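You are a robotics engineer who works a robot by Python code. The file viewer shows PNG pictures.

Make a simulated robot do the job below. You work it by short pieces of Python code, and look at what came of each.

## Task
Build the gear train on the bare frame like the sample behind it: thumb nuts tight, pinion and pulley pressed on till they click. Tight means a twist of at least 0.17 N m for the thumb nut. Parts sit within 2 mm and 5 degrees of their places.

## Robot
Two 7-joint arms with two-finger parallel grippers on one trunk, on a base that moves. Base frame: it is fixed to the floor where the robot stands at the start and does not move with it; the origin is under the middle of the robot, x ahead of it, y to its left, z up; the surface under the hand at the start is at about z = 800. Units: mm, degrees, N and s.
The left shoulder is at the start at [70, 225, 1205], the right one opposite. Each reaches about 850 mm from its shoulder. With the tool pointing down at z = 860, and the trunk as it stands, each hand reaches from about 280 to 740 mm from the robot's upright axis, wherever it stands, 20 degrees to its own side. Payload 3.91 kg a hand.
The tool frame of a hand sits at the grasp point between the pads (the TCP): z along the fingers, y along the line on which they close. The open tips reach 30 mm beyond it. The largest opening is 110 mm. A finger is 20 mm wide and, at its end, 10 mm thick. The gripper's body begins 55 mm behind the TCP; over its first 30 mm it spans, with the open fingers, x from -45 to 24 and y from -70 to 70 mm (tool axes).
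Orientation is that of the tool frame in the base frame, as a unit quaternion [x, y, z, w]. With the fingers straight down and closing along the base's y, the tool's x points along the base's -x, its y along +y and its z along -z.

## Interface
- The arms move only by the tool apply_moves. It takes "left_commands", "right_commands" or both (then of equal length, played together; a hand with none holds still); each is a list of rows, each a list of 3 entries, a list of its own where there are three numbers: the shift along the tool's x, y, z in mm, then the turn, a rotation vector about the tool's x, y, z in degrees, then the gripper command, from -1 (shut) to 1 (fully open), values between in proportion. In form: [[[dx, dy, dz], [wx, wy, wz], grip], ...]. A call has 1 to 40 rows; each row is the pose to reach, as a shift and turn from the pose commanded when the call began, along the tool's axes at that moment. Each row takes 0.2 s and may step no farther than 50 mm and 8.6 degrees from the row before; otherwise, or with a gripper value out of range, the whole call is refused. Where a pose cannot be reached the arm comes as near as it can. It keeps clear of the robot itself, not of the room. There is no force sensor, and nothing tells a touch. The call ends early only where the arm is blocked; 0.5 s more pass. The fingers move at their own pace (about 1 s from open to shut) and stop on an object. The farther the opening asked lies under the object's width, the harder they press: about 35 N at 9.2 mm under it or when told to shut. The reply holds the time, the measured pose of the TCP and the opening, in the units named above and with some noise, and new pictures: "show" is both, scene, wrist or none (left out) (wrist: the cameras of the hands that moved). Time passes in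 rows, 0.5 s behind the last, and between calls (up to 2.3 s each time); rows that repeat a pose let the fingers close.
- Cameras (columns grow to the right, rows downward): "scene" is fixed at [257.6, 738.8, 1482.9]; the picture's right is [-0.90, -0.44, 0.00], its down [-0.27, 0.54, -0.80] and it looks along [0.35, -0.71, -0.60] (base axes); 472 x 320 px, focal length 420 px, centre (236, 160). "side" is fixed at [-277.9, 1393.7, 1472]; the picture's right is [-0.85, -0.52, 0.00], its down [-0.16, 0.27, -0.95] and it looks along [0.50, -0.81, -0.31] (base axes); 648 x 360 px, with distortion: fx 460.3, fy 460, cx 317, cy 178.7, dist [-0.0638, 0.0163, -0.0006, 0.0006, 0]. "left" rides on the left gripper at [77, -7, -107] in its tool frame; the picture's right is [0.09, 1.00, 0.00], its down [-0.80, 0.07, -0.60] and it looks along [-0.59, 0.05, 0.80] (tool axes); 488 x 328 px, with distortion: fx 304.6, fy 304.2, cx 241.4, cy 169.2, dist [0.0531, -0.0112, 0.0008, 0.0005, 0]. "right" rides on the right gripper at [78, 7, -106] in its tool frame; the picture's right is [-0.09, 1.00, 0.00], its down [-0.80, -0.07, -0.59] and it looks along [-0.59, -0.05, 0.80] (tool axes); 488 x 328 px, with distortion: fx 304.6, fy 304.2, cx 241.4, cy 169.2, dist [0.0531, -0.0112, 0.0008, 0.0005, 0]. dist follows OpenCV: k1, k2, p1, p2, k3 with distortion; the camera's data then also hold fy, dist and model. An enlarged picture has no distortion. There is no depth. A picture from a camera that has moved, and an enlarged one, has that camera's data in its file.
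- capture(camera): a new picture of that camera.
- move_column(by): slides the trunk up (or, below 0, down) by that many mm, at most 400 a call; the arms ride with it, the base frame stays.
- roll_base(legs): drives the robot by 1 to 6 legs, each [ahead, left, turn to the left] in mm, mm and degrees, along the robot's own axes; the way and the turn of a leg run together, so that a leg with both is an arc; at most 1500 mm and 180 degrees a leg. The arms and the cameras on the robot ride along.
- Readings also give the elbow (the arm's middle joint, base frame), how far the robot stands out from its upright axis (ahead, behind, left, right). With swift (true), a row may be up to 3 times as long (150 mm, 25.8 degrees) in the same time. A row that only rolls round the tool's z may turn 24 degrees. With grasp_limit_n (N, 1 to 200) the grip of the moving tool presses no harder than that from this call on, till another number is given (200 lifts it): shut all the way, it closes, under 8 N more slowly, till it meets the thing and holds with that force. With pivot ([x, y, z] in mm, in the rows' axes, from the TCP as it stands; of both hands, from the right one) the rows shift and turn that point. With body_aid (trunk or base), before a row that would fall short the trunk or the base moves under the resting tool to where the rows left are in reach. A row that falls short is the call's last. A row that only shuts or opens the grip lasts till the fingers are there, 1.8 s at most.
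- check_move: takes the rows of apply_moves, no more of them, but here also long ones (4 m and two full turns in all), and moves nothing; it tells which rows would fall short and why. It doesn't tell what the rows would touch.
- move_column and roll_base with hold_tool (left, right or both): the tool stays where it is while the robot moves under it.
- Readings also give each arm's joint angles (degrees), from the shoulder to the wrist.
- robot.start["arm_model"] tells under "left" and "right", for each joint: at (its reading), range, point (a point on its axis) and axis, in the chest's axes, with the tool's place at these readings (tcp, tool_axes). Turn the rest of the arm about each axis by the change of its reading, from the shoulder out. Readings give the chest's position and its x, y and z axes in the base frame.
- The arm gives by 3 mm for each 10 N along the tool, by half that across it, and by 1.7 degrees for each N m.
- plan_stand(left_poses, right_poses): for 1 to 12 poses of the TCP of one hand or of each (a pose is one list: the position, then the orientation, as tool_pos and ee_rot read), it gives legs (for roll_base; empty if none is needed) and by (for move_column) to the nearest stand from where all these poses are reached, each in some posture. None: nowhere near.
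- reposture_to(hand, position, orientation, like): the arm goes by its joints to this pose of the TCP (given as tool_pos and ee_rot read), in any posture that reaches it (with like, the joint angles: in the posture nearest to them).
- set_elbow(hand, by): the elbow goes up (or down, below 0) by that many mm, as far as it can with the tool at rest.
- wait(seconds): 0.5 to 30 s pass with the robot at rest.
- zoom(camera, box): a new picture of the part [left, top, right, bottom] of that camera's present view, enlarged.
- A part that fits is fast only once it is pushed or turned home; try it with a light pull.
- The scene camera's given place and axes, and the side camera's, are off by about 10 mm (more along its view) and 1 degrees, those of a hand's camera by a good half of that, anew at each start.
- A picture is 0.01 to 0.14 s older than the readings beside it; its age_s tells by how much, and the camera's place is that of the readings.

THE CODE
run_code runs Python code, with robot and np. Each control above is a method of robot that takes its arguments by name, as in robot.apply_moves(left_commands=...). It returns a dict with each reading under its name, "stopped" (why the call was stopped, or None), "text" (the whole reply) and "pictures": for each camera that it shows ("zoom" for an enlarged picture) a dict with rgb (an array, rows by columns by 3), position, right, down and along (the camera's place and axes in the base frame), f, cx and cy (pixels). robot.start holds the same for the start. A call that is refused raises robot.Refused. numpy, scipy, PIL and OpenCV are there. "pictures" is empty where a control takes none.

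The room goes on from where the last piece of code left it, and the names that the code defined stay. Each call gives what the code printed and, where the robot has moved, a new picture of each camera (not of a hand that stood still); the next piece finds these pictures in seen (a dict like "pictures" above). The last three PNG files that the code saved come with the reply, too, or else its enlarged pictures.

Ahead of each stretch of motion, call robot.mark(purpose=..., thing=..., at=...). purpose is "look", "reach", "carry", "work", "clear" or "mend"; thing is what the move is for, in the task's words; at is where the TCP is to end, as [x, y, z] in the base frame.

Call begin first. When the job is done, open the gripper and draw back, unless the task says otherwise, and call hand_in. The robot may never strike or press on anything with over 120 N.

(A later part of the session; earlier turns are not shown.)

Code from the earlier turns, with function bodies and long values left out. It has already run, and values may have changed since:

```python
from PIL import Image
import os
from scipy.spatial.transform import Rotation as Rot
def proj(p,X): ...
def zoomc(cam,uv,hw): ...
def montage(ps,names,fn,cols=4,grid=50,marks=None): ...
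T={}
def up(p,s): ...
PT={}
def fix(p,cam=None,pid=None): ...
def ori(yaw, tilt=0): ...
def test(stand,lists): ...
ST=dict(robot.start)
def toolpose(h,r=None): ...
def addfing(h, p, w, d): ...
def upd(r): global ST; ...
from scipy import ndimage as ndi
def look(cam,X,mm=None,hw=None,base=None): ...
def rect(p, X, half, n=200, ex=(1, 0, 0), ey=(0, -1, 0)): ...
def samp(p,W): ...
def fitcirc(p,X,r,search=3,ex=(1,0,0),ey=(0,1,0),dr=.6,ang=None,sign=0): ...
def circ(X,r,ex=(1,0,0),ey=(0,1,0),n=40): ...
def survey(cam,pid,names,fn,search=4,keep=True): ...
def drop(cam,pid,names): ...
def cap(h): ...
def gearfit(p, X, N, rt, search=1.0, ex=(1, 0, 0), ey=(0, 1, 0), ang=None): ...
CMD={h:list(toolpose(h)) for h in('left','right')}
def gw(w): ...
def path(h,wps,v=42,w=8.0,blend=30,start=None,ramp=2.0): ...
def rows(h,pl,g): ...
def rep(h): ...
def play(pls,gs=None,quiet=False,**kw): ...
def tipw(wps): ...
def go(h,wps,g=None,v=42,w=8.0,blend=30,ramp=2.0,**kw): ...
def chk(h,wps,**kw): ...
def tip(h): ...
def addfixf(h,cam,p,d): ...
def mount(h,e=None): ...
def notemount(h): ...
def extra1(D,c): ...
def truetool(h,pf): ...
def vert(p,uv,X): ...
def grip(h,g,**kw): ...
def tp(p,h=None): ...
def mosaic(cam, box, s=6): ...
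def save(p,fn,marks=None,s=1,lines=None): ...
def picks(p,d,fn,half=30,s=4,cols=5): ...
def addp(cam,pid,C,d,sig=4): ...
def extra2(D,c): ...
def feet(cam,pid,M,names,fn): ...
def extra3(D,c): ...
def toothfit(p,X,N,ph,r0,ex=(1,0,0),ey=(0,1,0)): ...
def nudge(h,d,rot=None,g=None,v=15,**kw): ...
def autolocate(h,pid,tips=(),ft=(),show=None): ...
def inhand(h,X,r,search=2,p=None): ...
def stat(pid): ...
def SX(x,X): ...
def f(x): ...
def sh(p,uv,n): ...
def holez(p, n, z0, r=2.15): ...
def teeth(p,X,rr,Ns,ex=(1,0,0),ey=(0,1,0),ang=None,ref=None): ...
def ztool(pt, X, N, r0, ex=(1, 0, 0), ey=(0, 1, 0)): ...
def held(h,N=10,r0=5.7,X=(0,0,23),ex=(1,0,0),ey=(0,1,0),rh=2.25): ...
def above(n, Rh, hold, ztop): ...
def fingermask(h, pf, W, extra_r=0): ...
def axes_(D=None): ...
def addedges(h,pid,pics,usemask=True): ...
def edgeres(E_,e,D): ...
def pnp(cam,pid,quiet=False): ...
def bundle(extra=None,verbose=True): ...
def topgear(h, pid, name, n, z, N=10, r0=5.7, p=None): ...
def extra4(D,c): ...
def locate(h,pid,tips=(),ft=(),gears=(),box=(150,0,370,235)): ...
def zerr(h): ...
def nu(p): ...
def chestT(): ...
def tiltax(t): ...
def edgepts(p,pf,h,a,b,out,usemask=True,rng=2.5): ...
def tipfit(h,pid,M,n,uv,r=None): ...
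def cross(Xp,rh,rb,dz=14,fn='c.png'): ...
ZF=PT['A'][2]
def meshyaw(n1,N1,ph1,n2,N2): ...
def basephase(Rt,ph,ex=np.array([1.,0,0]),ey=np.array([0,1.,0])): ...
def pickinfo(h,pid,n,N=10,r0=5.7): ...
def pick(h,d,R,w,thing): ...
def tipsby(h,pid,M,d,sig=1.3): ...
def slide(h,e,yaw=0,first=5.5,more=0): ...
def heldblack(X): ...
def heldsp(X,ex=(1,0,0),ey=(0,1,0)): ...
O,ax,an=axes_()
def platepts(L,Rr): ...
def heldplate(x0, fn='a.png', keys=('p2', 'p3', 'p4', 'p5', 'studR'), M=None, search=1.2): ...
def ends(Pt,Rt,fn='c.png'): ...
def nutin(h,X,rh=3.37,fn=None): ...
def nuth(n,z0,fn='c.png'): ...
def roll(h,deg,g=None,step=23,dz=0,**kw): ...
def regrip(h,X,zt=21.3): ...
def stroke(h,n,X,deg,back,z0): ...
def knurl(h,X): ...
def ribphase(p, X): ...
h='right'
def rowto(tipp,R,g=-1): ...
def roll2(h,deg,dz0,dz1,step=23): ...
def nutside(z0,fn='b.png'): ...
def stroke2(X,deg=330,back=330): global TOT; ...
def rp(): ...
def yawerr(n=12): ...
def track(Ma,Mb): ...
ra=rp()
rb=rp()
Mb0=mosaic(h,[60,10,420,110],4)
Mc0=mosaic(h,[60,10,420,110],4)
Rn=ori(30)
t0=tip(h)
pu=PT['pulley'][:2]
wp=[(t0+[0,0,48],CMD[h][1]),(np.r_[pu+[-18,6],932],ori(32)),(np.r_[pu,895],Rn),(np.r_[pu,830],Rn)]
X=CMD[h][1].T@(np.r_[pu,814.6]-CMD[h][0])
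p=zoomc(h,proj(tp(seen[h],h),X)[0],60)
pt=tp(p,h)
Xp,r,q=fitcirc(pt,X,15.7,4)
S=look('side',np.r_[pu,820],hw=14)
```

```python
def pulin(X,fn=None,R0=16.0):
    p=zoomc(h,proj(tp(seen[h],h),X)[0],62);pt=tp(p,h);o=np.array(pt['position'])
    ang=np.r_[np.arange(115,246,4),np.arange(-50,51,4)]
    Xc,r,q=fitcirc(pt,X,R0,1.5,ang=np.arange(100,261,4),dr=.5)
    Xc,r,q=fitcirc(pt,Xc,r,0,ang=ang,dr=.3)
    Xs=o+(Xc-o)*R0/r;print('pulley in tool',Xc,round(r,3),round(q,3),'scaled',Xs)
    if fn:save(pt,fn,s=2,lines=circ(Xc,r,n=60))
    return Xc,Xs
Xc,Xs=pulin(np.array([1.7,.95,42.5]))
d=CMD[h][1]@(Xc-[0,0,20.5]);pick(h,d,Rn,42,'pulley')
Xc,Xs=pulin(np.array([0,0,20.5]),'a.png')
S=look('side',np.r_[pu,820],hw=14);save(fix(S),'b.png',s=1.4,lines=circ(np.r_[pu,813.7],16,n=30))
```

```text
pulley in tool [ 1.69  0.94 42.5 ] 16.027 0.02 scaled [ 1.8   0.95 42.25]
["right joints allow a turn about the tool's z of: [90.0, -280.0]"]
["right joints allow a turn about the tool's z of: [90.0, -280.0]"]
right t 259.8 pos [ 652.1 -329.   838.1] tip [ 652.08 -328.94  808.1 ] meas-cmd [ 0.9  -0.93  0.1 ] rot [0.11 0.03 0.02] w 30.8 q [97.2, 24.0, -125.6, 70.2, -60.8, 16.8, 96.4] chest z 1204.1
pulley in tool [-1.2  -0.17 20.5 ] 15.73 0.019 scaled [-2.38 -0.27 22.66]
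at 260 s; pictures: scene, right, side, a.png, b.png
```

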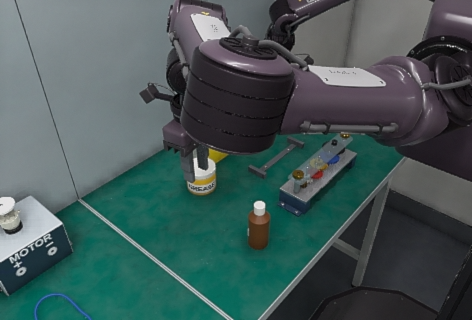

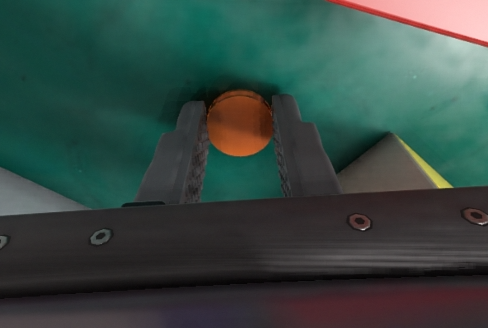

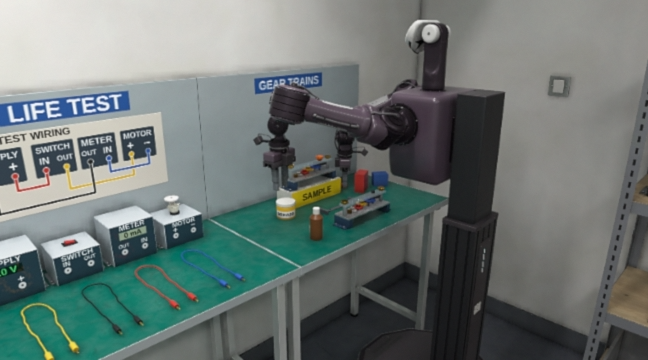

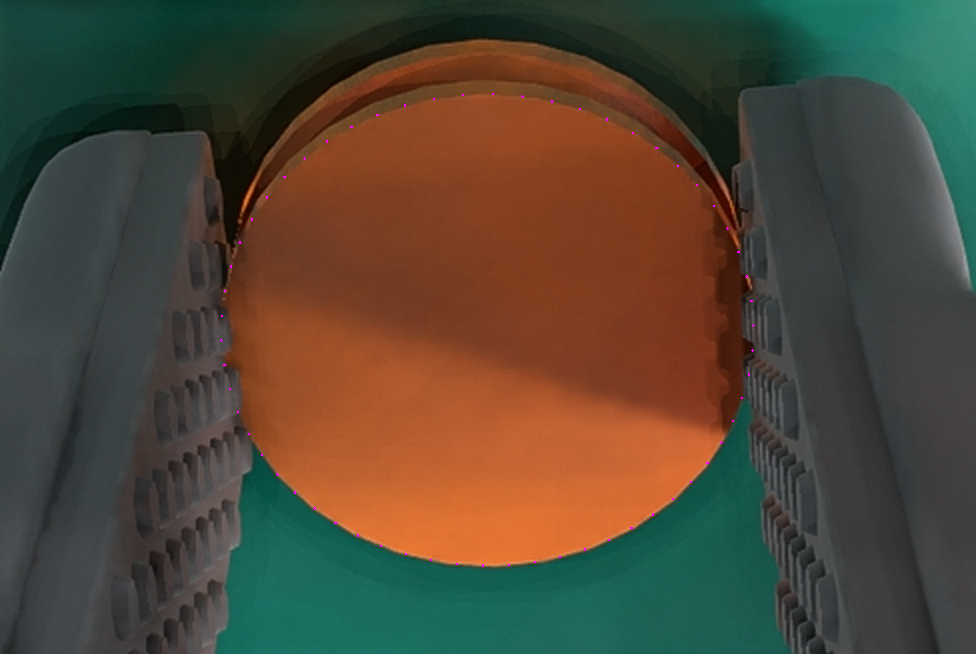

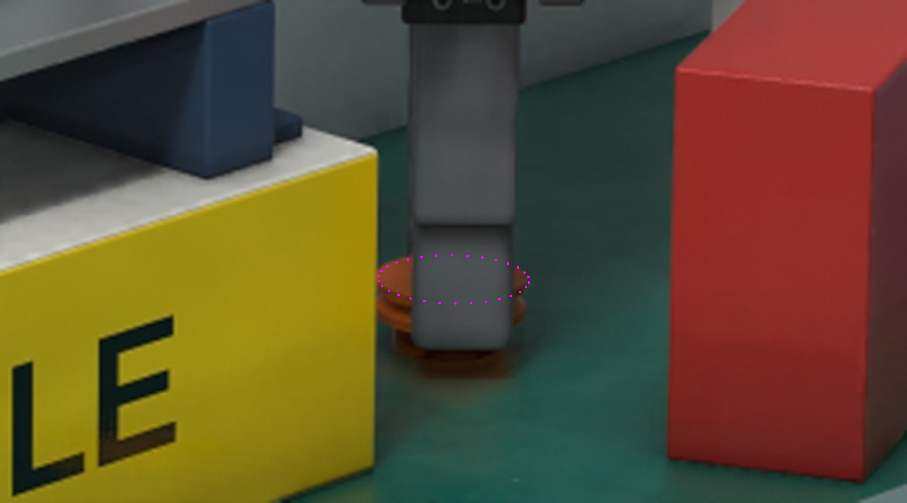

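```python
d=CMD[h][1]@np.array([-2.4,0,3.5]);P,R=CMD[h]
robot.mark(purpose='mend',thing='pulley',at=(P+d).tolist())
grip(h,gw(37),quiet=True)
play({h:[(P+d*.5,R),(P+d,R),(P+d,R)]},{h:[gw(37),gw(37),-1]},quiet=True)
if ST[h+'_gripper_width']>31.5:grip(h,-1)
rep(h);cap(h);notemount(h)
Xc,Xs=pulin(np.array([0,0,20.]),'a.png')
S=look('side',np.r_[pu,820],hw=14);save(fix(S),'b.png',s=1.4,lines=circ(np.r_[pu,813.7],16,n=30))
```

```text
["right joints allow a turn about the tool's z of: [90.0, -280.0]"]
["right joints allow a turn about the tool's z of: [90.0, -280.0]"]
right t 262.9 pos [ 652.6 -327.1  831.9] tip [ 652.45 -327.02  801.9 ] meas-cmd [-0.67 -0.23 -2.6 ] rot [0.16 0.28 0.02] w 30.3 q [95.0, 23.8, -123.2, 68.3, -62.2, 15.4, 94.8] chest z 1206.8
pulley in tool [ 0.16 -0.35 20.  ] 16.212 0.025 scaled [ 1.04 -0.27 18.36]
at 263 s; pictures: scene, right, side, a.png, b.png
```

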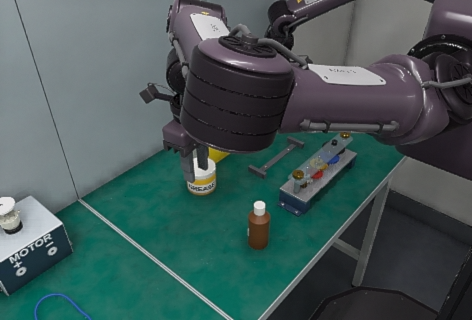

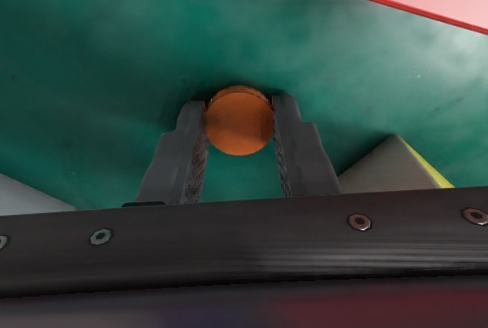

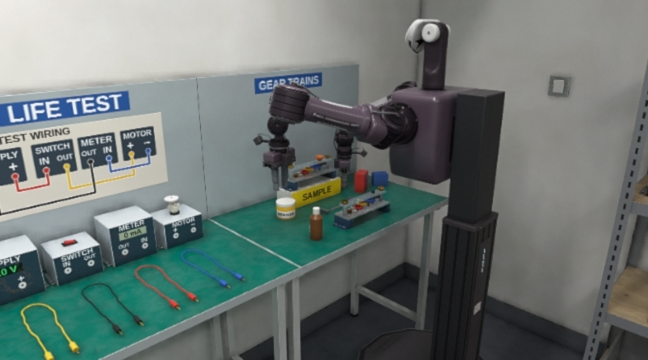

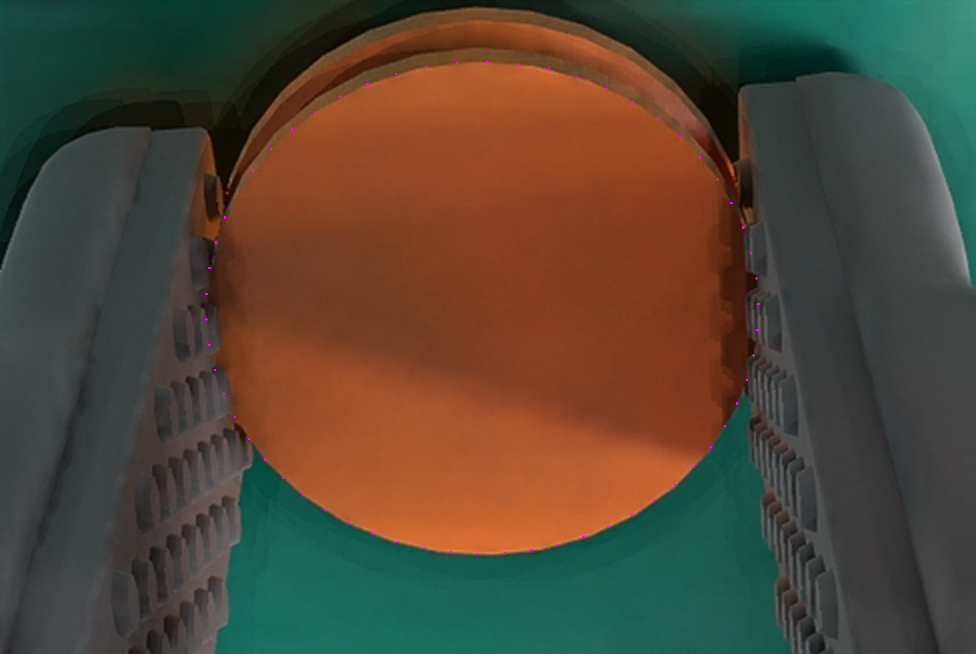

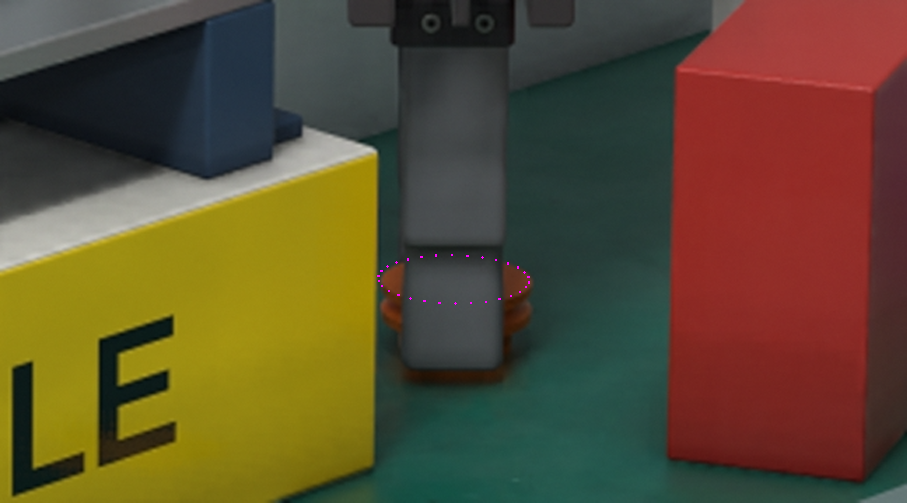

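```python
HP=Xs.copy();Rh=ori(76)
tg=above('hub',Rh,HP,PT['hub'][2]+14+12);t0=tip(h)
wp=[(np.r_[t0[:2],890],Rn),(np.r_[t0[:2]+[-20,6],932],ori(32)),(np.r_[tg[:2]+[14,-8],932],ori(72)),(tg+[0,0,10],Rh),(tg,Rh)]
chk(h,wp,blend=20)
robot.mark(purpose='carry',thing='pulley',at=(tg+[0,0,30]).tolist())
go(h,wp,blend=20)
cap(h);notemount(h);M=mosaic(h,[130,0,350,205],5);T[h,42]=M
save(fix(M,h),'a.png',marks=[PT[k] for k in('studR','hub','p4','p3','p2','p1','C','D')])
Xc,Xs=pulin(HP,'b.png')
```

```text
13 every row is in reach
["right joints allow a turn about the tool's z of: [60.0, -300.0]"]
right t 265.9 pos [ 413.  -114.2  932.3] tip [ 412.99 -114.28  902.3 ] meas-cmd [-0.97  0.71 -2.46] rot [-0.16  0.02 -0.22] w 30.3 q [112.0, 18.1, -110.2, 130.1, -66.8, 7.7, 111.9] chest z 1204.5
pulley in tool [ 0.96 -0.2  18.36] 15.989 0.029 scaled [ 0.92 -0.2  18.45]
at 266 s; pictures: scene, right, side, a.png, b.png
```

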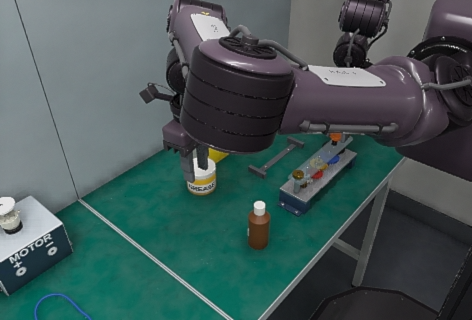

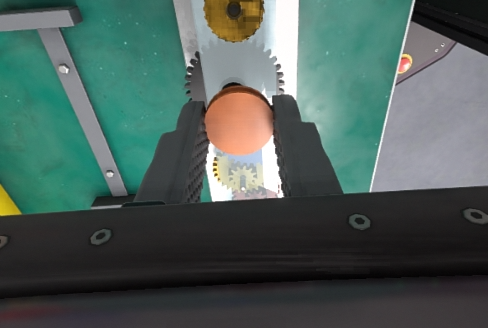

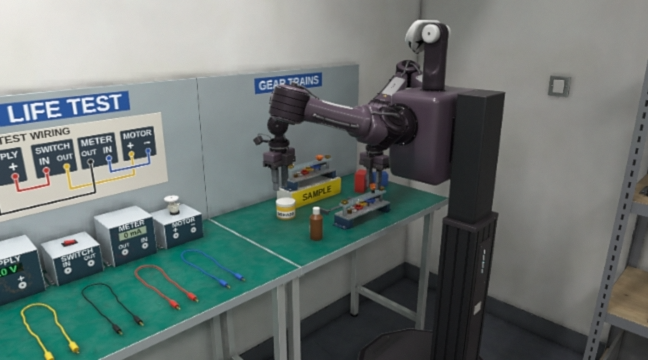

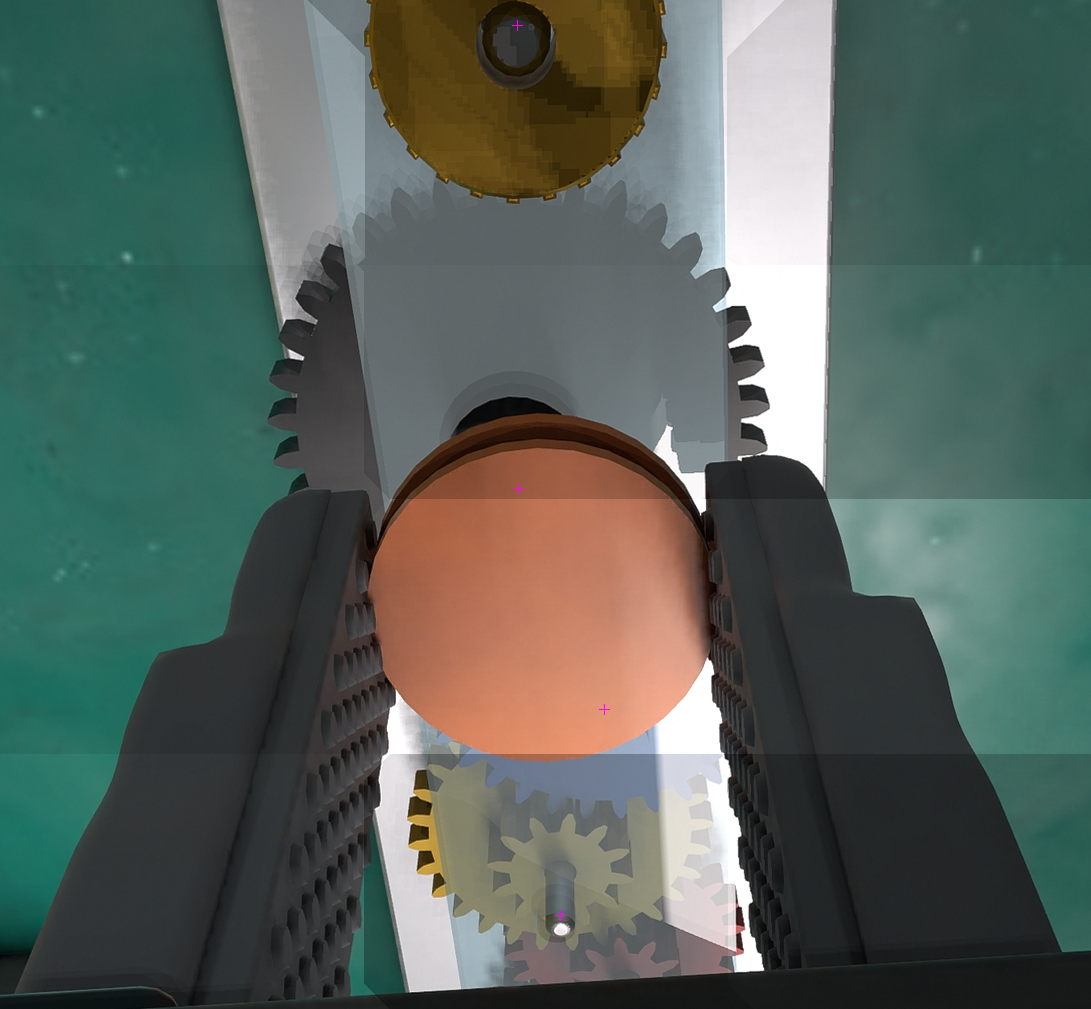

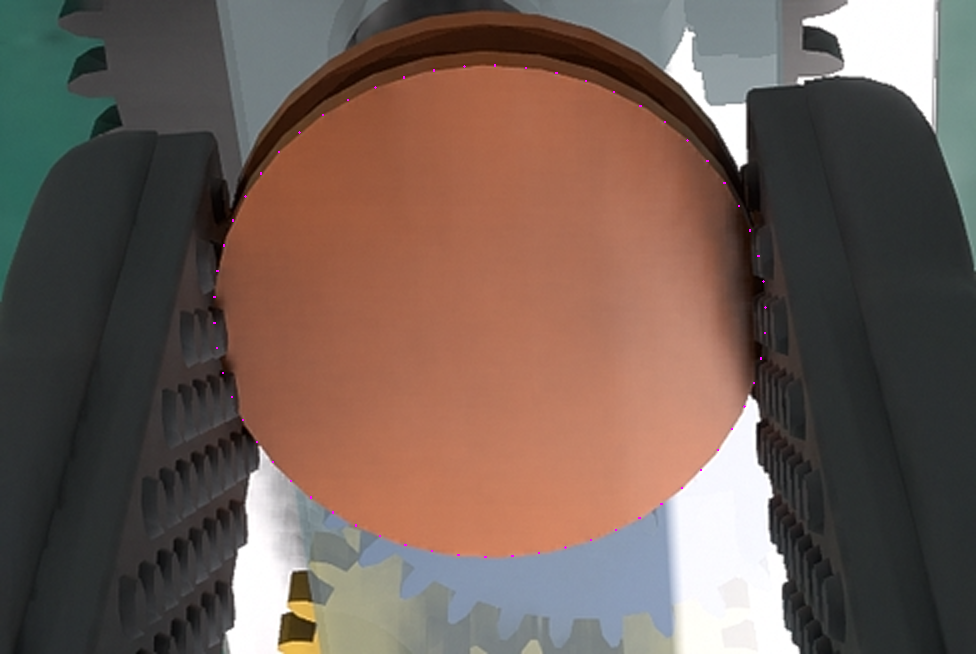

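```python
PT['nutR']=np.r_[PT['studR'][:2],ZF+55.3]
pf=fix(M,h)
Xn,rr,q=fitcirc(pf,PT['nutR'],3.37,3,ang=np.arange(0,360,5));print(Xn-PT['nutR'],rr,q)
Xt,rr,q=fitcirc(pf,PT['p3'],.9,4,dr=.3);print(Xt-PT['p3'],rr,q)
dd={'studR':np.array([517.,40.]),'p3':np.array([561.,929.])}
picks(M,dd,'b.png',half=60,s=3,cols=2)
Pt,Rt=tipsby(h,42,M,dd)
addedges(h,42,[M]);pnp(h,42)
pf=fix(M,h,42);Pt,Rt=truetool(h,pf);print('err',Pt-CMD[h][0],np.degrees(Rot.from_matrix(Rt@CMD[h][1].T).as_rotvec()))
Nt=Pt+Rt@Xs;Nb=Pt+Rt@(Xs+[0,0,14]);print('pulley top',Nt,'bottom',Nb,'e',PT['hub']-Nb)
save(pf,'a.png',lines=np.vstack([circ(PT['hub']-[0,0,9.4],7,n=60),circ(PT['nutR'],3.37),circ(PT['nutR'],12.4,n=60)]))
s1=up(look('scene',Nt-[0,0,16],hw=20),1.6);s2=up(look('side',Nt-[0,0,16],hw=15),1.3);L=np.vstack([circ(Nt,16,n=40),circ(Nb,11.5,n=40),circ(PT['hub'],7,n=20)])
a=[]
for s_ in(s1,s2):save(fix(s_),'s1.png',lines=L);a.append(dict(rgb=np.array(Image.open('s1.png'))))
os.remove('s1.png');montage(a,['scene','side'],'c.png',2)
```

```text
[0.5 1.1 0. ] 3.4108054574381175 0.024455362221435878
[0.75 2.26 0.  ] 1.0143703153409707 0.04992802356515437
pnp [ 0.11 -0.01  0.01 -0.   -1.21  0.58] +- [0.11 0.08 0.08 0.26 0.41 0.35] {'studR': [0.1, 0.2], 'p3': [-0.1, -0.9]} []
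edge 1 21 27 165.0 204.0 n 36.20
edge -1 25 26 152.0 196.0 n -35.80
pnp [ 0.16  0.05  0.07 -0.12 -1.    0.39] +- [0.11 0.07 0.07 0.25 0.34 0.2 ] {'studR': [-0.8, 0.4], 'p3': [-0.6, -1.2]} [0.1 0.  0.  0.  0.3 0.5]
err [-2.28  1.06 -1.94] [-0.14  0.14 -0.15]
pulley top [ 411.62 -114.84  914.37] bottom [ 411.58 -114.88  900.37] e [ 2.39 -1.11 -9.98]
at 266 s; pictures: b.png, a.png, c.png
```

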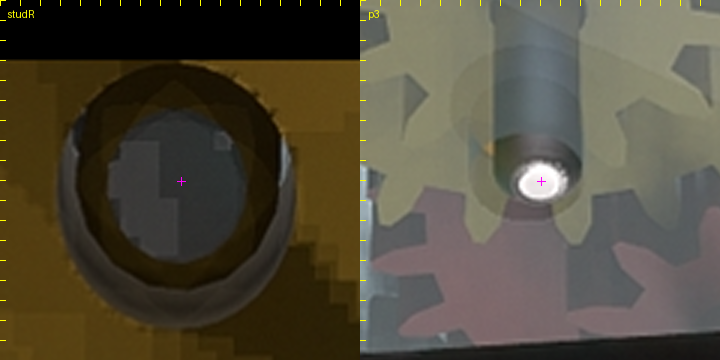

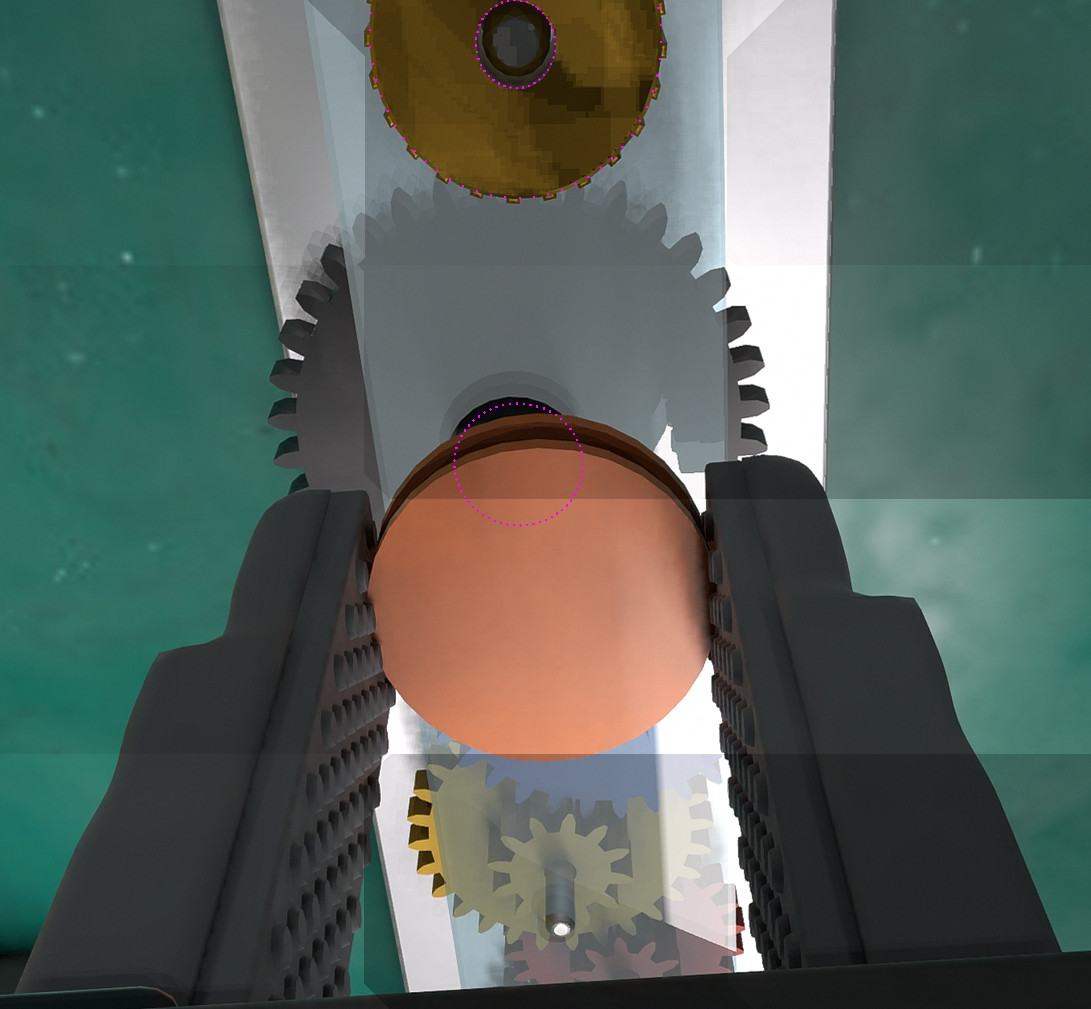

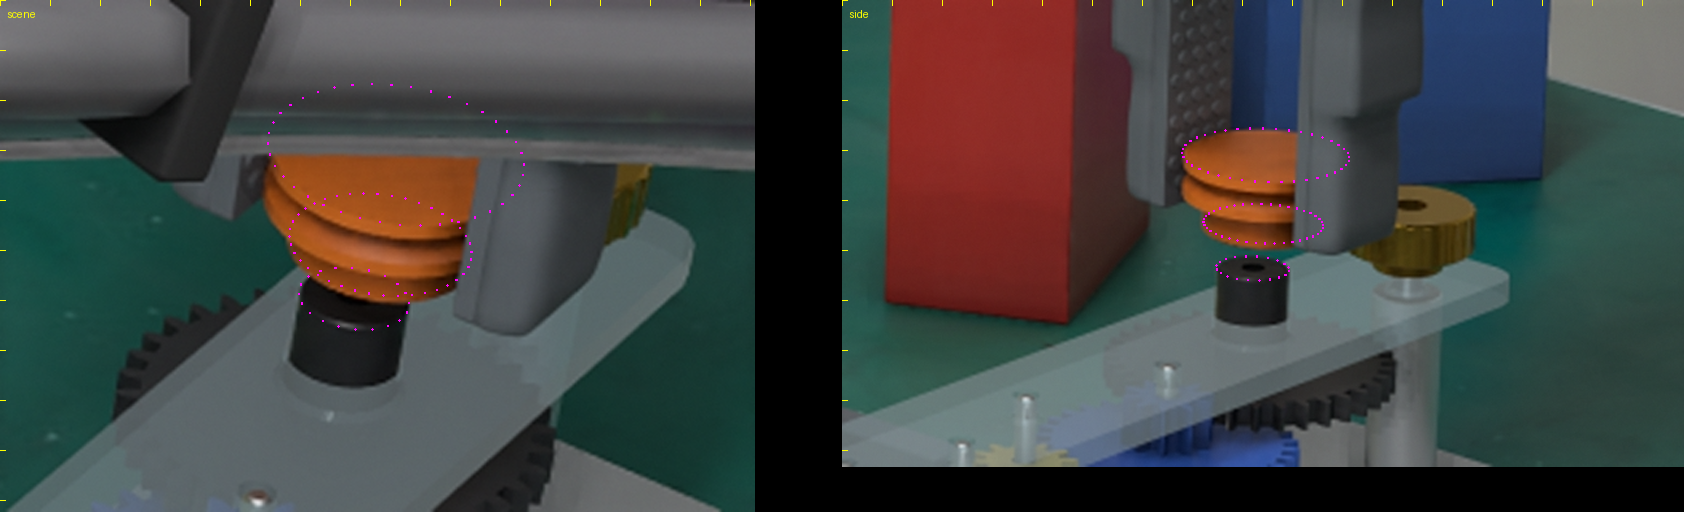

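```python
e=PT['hub']-Nb
robot.mark(purpose='carry',thing='pulley',at=(CMD[h][0]+[e[0],e[1],-15]).tolist())
nudge(h,np.array([e[0],e[1],-5.5]),v=4,ramp=0)
def pulpose(pid,show=True):
    cap(h);notemount(h);M=mosaic(h,[130,0,350,205],5);T[h,pid]=M;pf=fix(M,h)
    # nut rim (far half) and pin tip
    Xn,rr,q=fitcirc(pf,PT['nutR']-[0,0,0],12.0,3.5,ang=np.degrees(np.arctan2(-ax[1],-ax[0]))+np.arange(-70,71,3),dr=.3);print('nut rim',Xn-PT['nutR'],rr,q)
    Xt,rr,q=fitcirc(pf,PT['p3'],1.0,4,dr=.3);print('p3',Xt-PT['p3'],rr,q)
    return M,pf,Xn,Xt
M,pf,Xn,Xt=pulpose(43)
save(pf,'a.png',marks=[Xt],lines=circ(Xn,12.0,n=60))
def cross2(Nt,fn='c.png'):
    Nb=Nt-[0,0,14.8]
    s1=up(look('scene',PT['hub']+[0,0,3],hw=20),1.6);s2=up(look('side',PT['hub']+[0,0,3],hw=15),1.3);L=np.vstack([circ(Nt,16,n=40),circ(Nb,11.7,n=40),circ(PT['hub']-[0,0,9.4],7,n=20)])
    a=[]
    for s_ in(s1,s2):save(fix(s_),'s1.png',lines=L);a.append(dict(rgb=np.array(Image.open('s1.png'))))
    os.remove('s1.png');montage(a,['scene','side'],fn,2);return s1,s2
s1,s2=cross2(np.r_[PT['hub'][:2],Nt[2]-5.5])
```

```text
["right joints allow a turn about the tool's z of: [60.0, -290.0]"]
right t 266.6 pos [ 413.7 -115.3  928.9] tip [ 413.74 -115.35  898.9 ] meas-cmd [-2.66  0.72 -0.36] rot [-0.09 -0.07 -0.13] w 30.3 q [111.4, 18.2, -111.0, 129.5, -66.6, 6.9, 111.1] chest z 1204.5
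nut rim [0.23 0.66 0.  ] 12.421758637063148 0.02401643647367246
p3 [0.05 0.57 0.  ] 1.055280342409328 0.050570959797328306
at 267 s; pictures: scene, right, side, a.png, c.png
```

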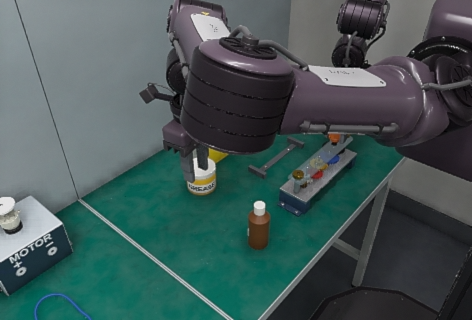

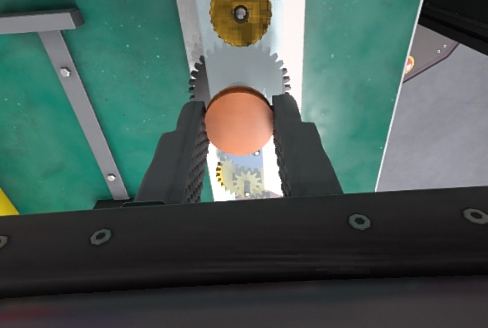

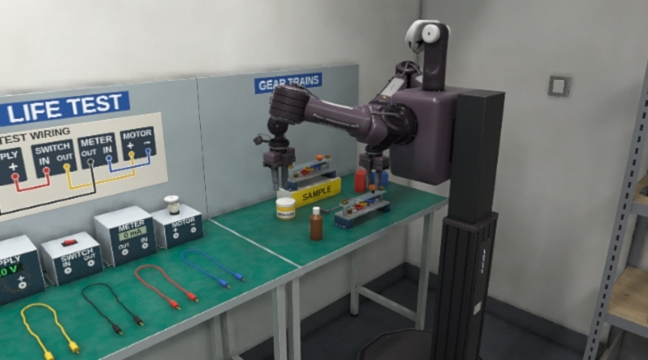

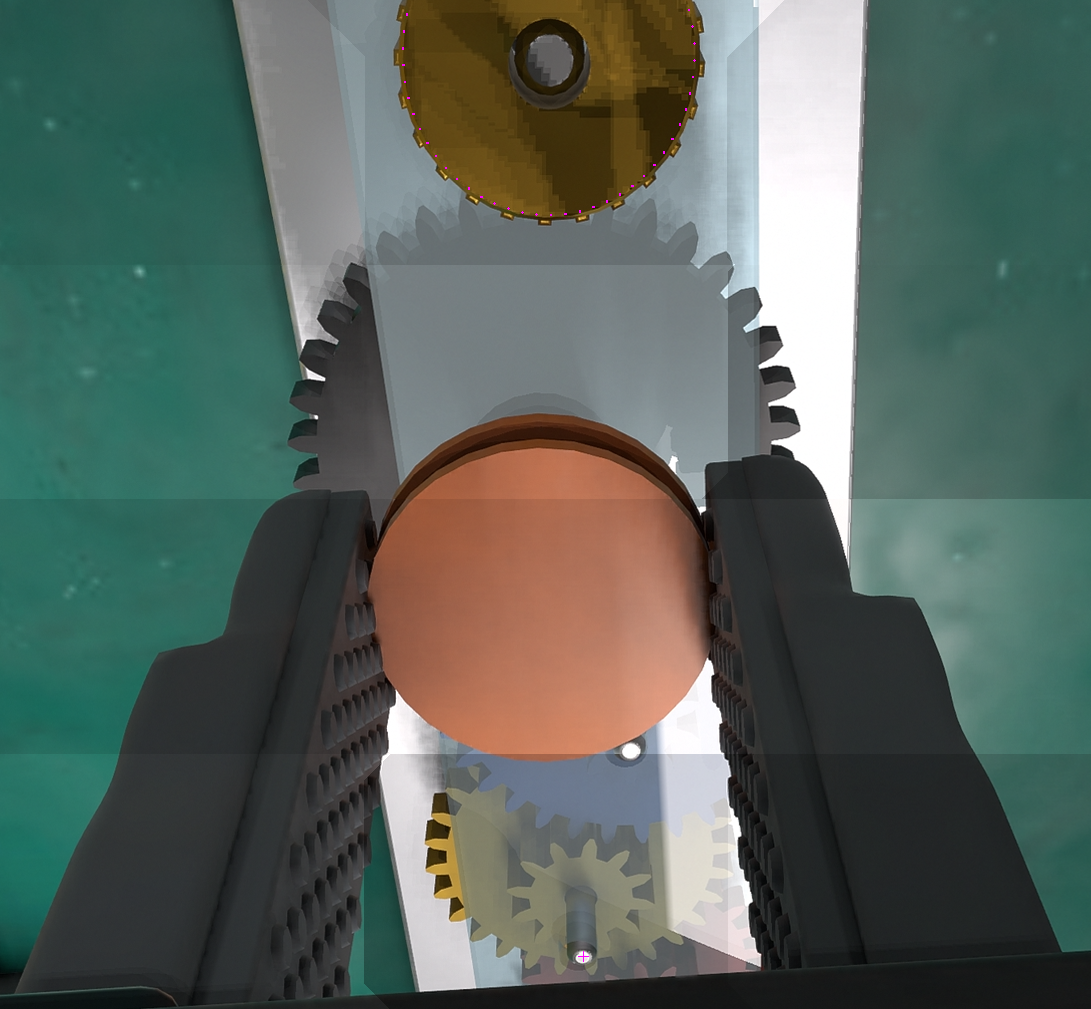

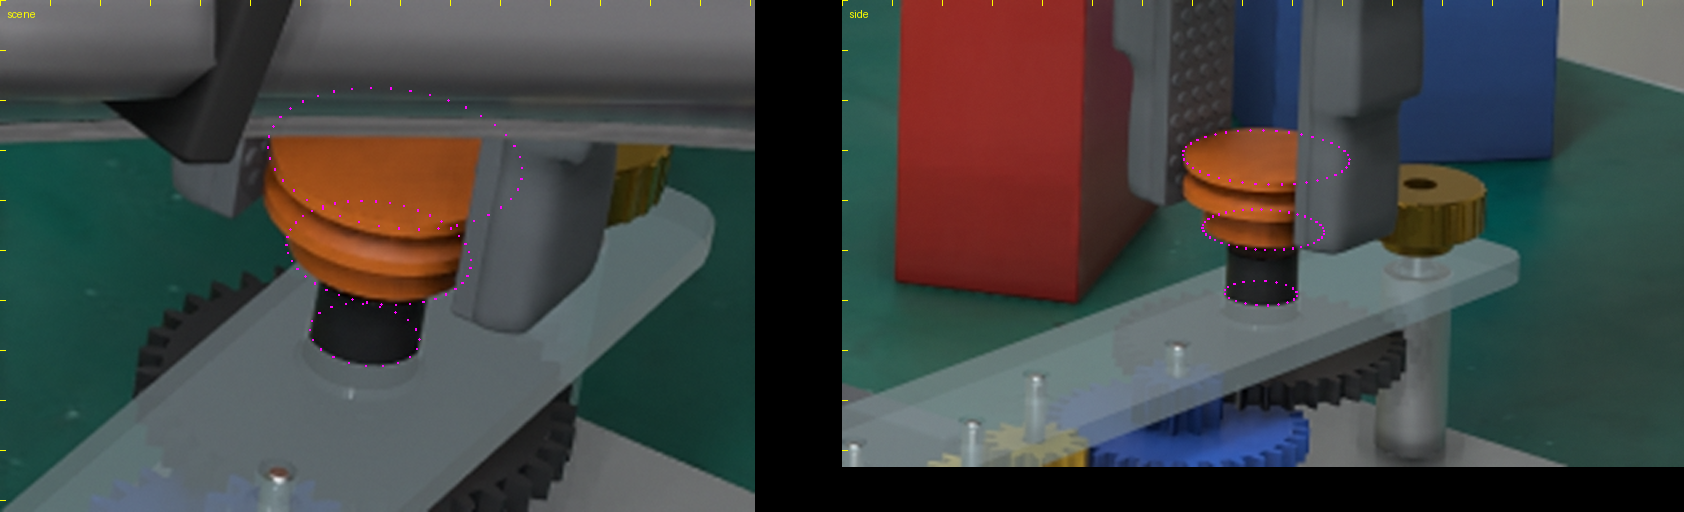

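```python
dd={'studR':np.array([549.5,59.5]),'p3':proj(pf,Xt)[0],'p4':np.array([630.,750.])}
tipsby(h,43,M,dd);addedges(h,43,[M]);pnp(h,43)
Pt,Rt=truetool(h,fix(M,h,43));Nt=Pt+Rt@Xs;print('top',Nt,Nt-PT['hub'],'err',Pt-CMD[h][0])
def pulh(z0,fn=None,X0=None):
    X0=np.r_[PT['hub'][:2],ZF+z0] if X0 is None else X0;out=[];a=[]
    for c,hw in(('scene',20),('side',15)):
        p=look(c,X0-[0,0,6],hw=hw);pf=fix(p);dv=X0-pf['position'];a0=np.degrees(np.arctan2(dv[1],dv[0]))
        th=np.radians(a0+np.arange(-15,50,2.));dz=np.arange(-4,4.01,.05)
        P_=X0+16*np.c_[np.cos(th),np.sin(th),0*th][None]+dz[:,None,None]*np.array([0,0,1.])
        v=samp(pf,P_);v=(v[...,0]-v[...,2]).mean(1);g=-ndi.gaussian_filter1d(v,3,order=1);k=g.argmax();out.append(round(X0[2]+dz[k]-ZF,2))
        if fn:save(pf,'s1.png',s=1.5,lines=circ(X0+[0,0,dz[k]],16,n=40));a.append(dict(rgb=np.array(Image.open('s1.png'))))
    if fn:os.remove('s1.png');montage(a,['scene','side'],fn,2)
    print('pulley top (scene, side)',out,'cmd tip',tip(h).round(2));return out
o0=pulh(70);tz0=tip(h)[2]
e=PT['hub']-Nt
t0=tip(h);Rc=CMD[h][1];exy=np.clip(e[:2],-.6,.6)*.7
robot.mark(purpose='work',thing='pulley',at=(CMD[h][0]+[*exy,-10]).tolist())
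go(h,[(t0+[*exy,-2],Rc),(t0+[*exy,-10],Rc)],v=2.5,blend=0,ramp=0)
o1=pulh(61,'c.png');cap(h);Xc,Xs1=pulin(Xs,'a.png')
```

```text
pnp [ 0.02 -0.02  0.01 -0.04 -0.46 -0.62] +- [0.09 0.08 0.08 0.25 0.31 0.29] {'studR': [0.1, -0.3], 'p3': [-0.2, 0.4], 'p4': [0.1, -0.1]} []
edge 1 23 28 165.0 206.0 n 36.15
edge -1 30 30 146.0 200.0 n -35.70
pnp [ 0.08  0.06  0.09 -0.23 -0.19 -0.94] +- [0.09 0.07 0.06 0.24 0.27 0.19] {'studR': [-0.6, 0.3], 'p3': [-0.7, -0.1], 'p4': [-0.6, -0.6]} [ 0.1 -0.1 -0.3  0.5  0.6  0.6]
top [ 414.05 -116.39  909.32] [ 0.08 -0.41 18.92] err [-2.25  0.63 -1.5 ]
pulley top (scene, side) [np.float64(66.3), np.float64(70.7)] cmd tip [ 416.36 -116.02  899.26]
["right joints allow a turn about the tool's z of: [60.0, -300.0]"]
right t 267.9 pos [ 416.5 -113.5  918.4] tip [ 416.38 -113.44  888.4 ] meas-cmd [ 0.19  2.24 -0.86] rot [ 0.11  0.23 -0.13] w 30.3 q [110.2, 17.9, -112.2, 128.7, -66.0, 5.6, 110.3] chest z 1204.4
pulley top (scene, side) [np.float64(62.05), np.float64(61.6)] cmd tip [ 416.31 -115.74  889.26]
pulley in tool [ 0.93 -0.2  18.45] 15.983 0.021 scaled [ 0.86 -0.21 18.58]
at 268 s; pictures: scene, right, side, c.png, a.png
```

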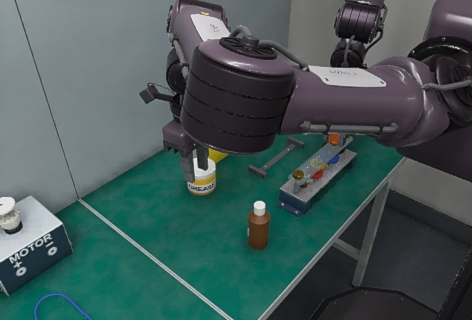

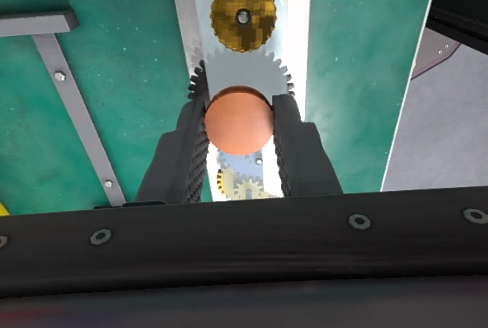

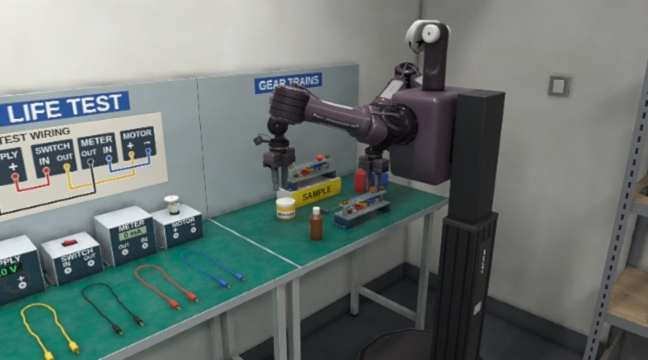

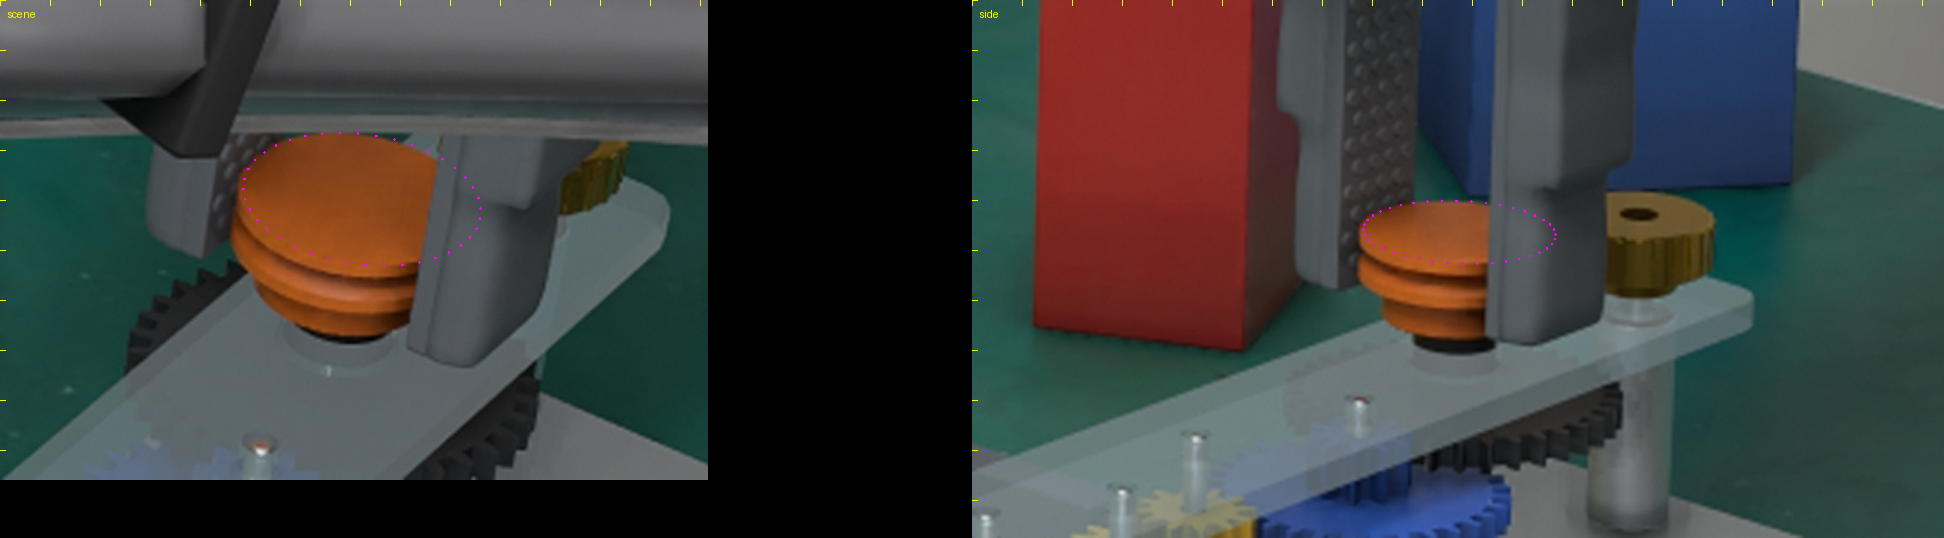

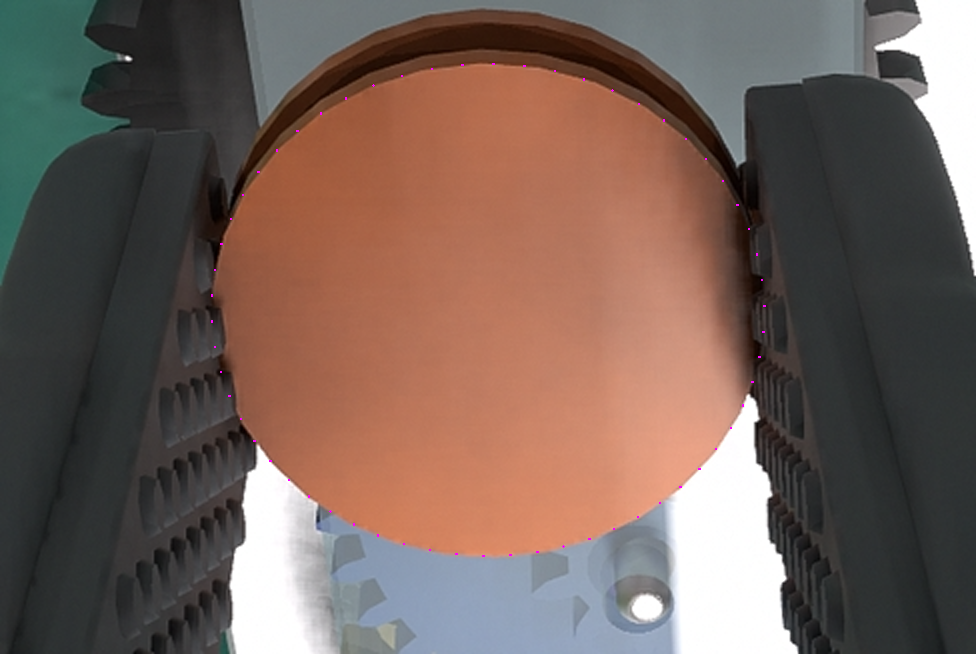

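```python
robot.mark(purpose='work',thing='pulley',at=(CMD[h][0]+[-.3,0,-5.6]).tolist())
nudge(h,np.array([-.3,0,-5.6]),v=2,ramp=0)
o2=pulh(61,'c.png');cap(h);Xc,Xs2=pulin(Xs,'a.png')
```

```text
["right joints allow a turn about the tool's z of: [60.0, -290.0]"]
right t 268.8 pos [ 414.8 -114.2  917.2] tip [ 414.63 -114.18  887.2 ] meas-cmd [-1.21  1.54  3.54] rot [ 0.04  0.32 -0.13] w 30.3 q [109.9, 17.7, -112.3, 128.3, -65.9, 5.5, 110.0] chest z 1205.2
pulley top (scene, side) [np.float64(60.55), np.float64(60.25)] cmd tip [ 416.01 -115.74  883.66]
pulley in tool [ 0.93 -0.2  18.45] 15.985 0.018 scaled [ 0.87 -0.2  18.56]
at 269 s; pictures: scene, side, c.png, a.png
```

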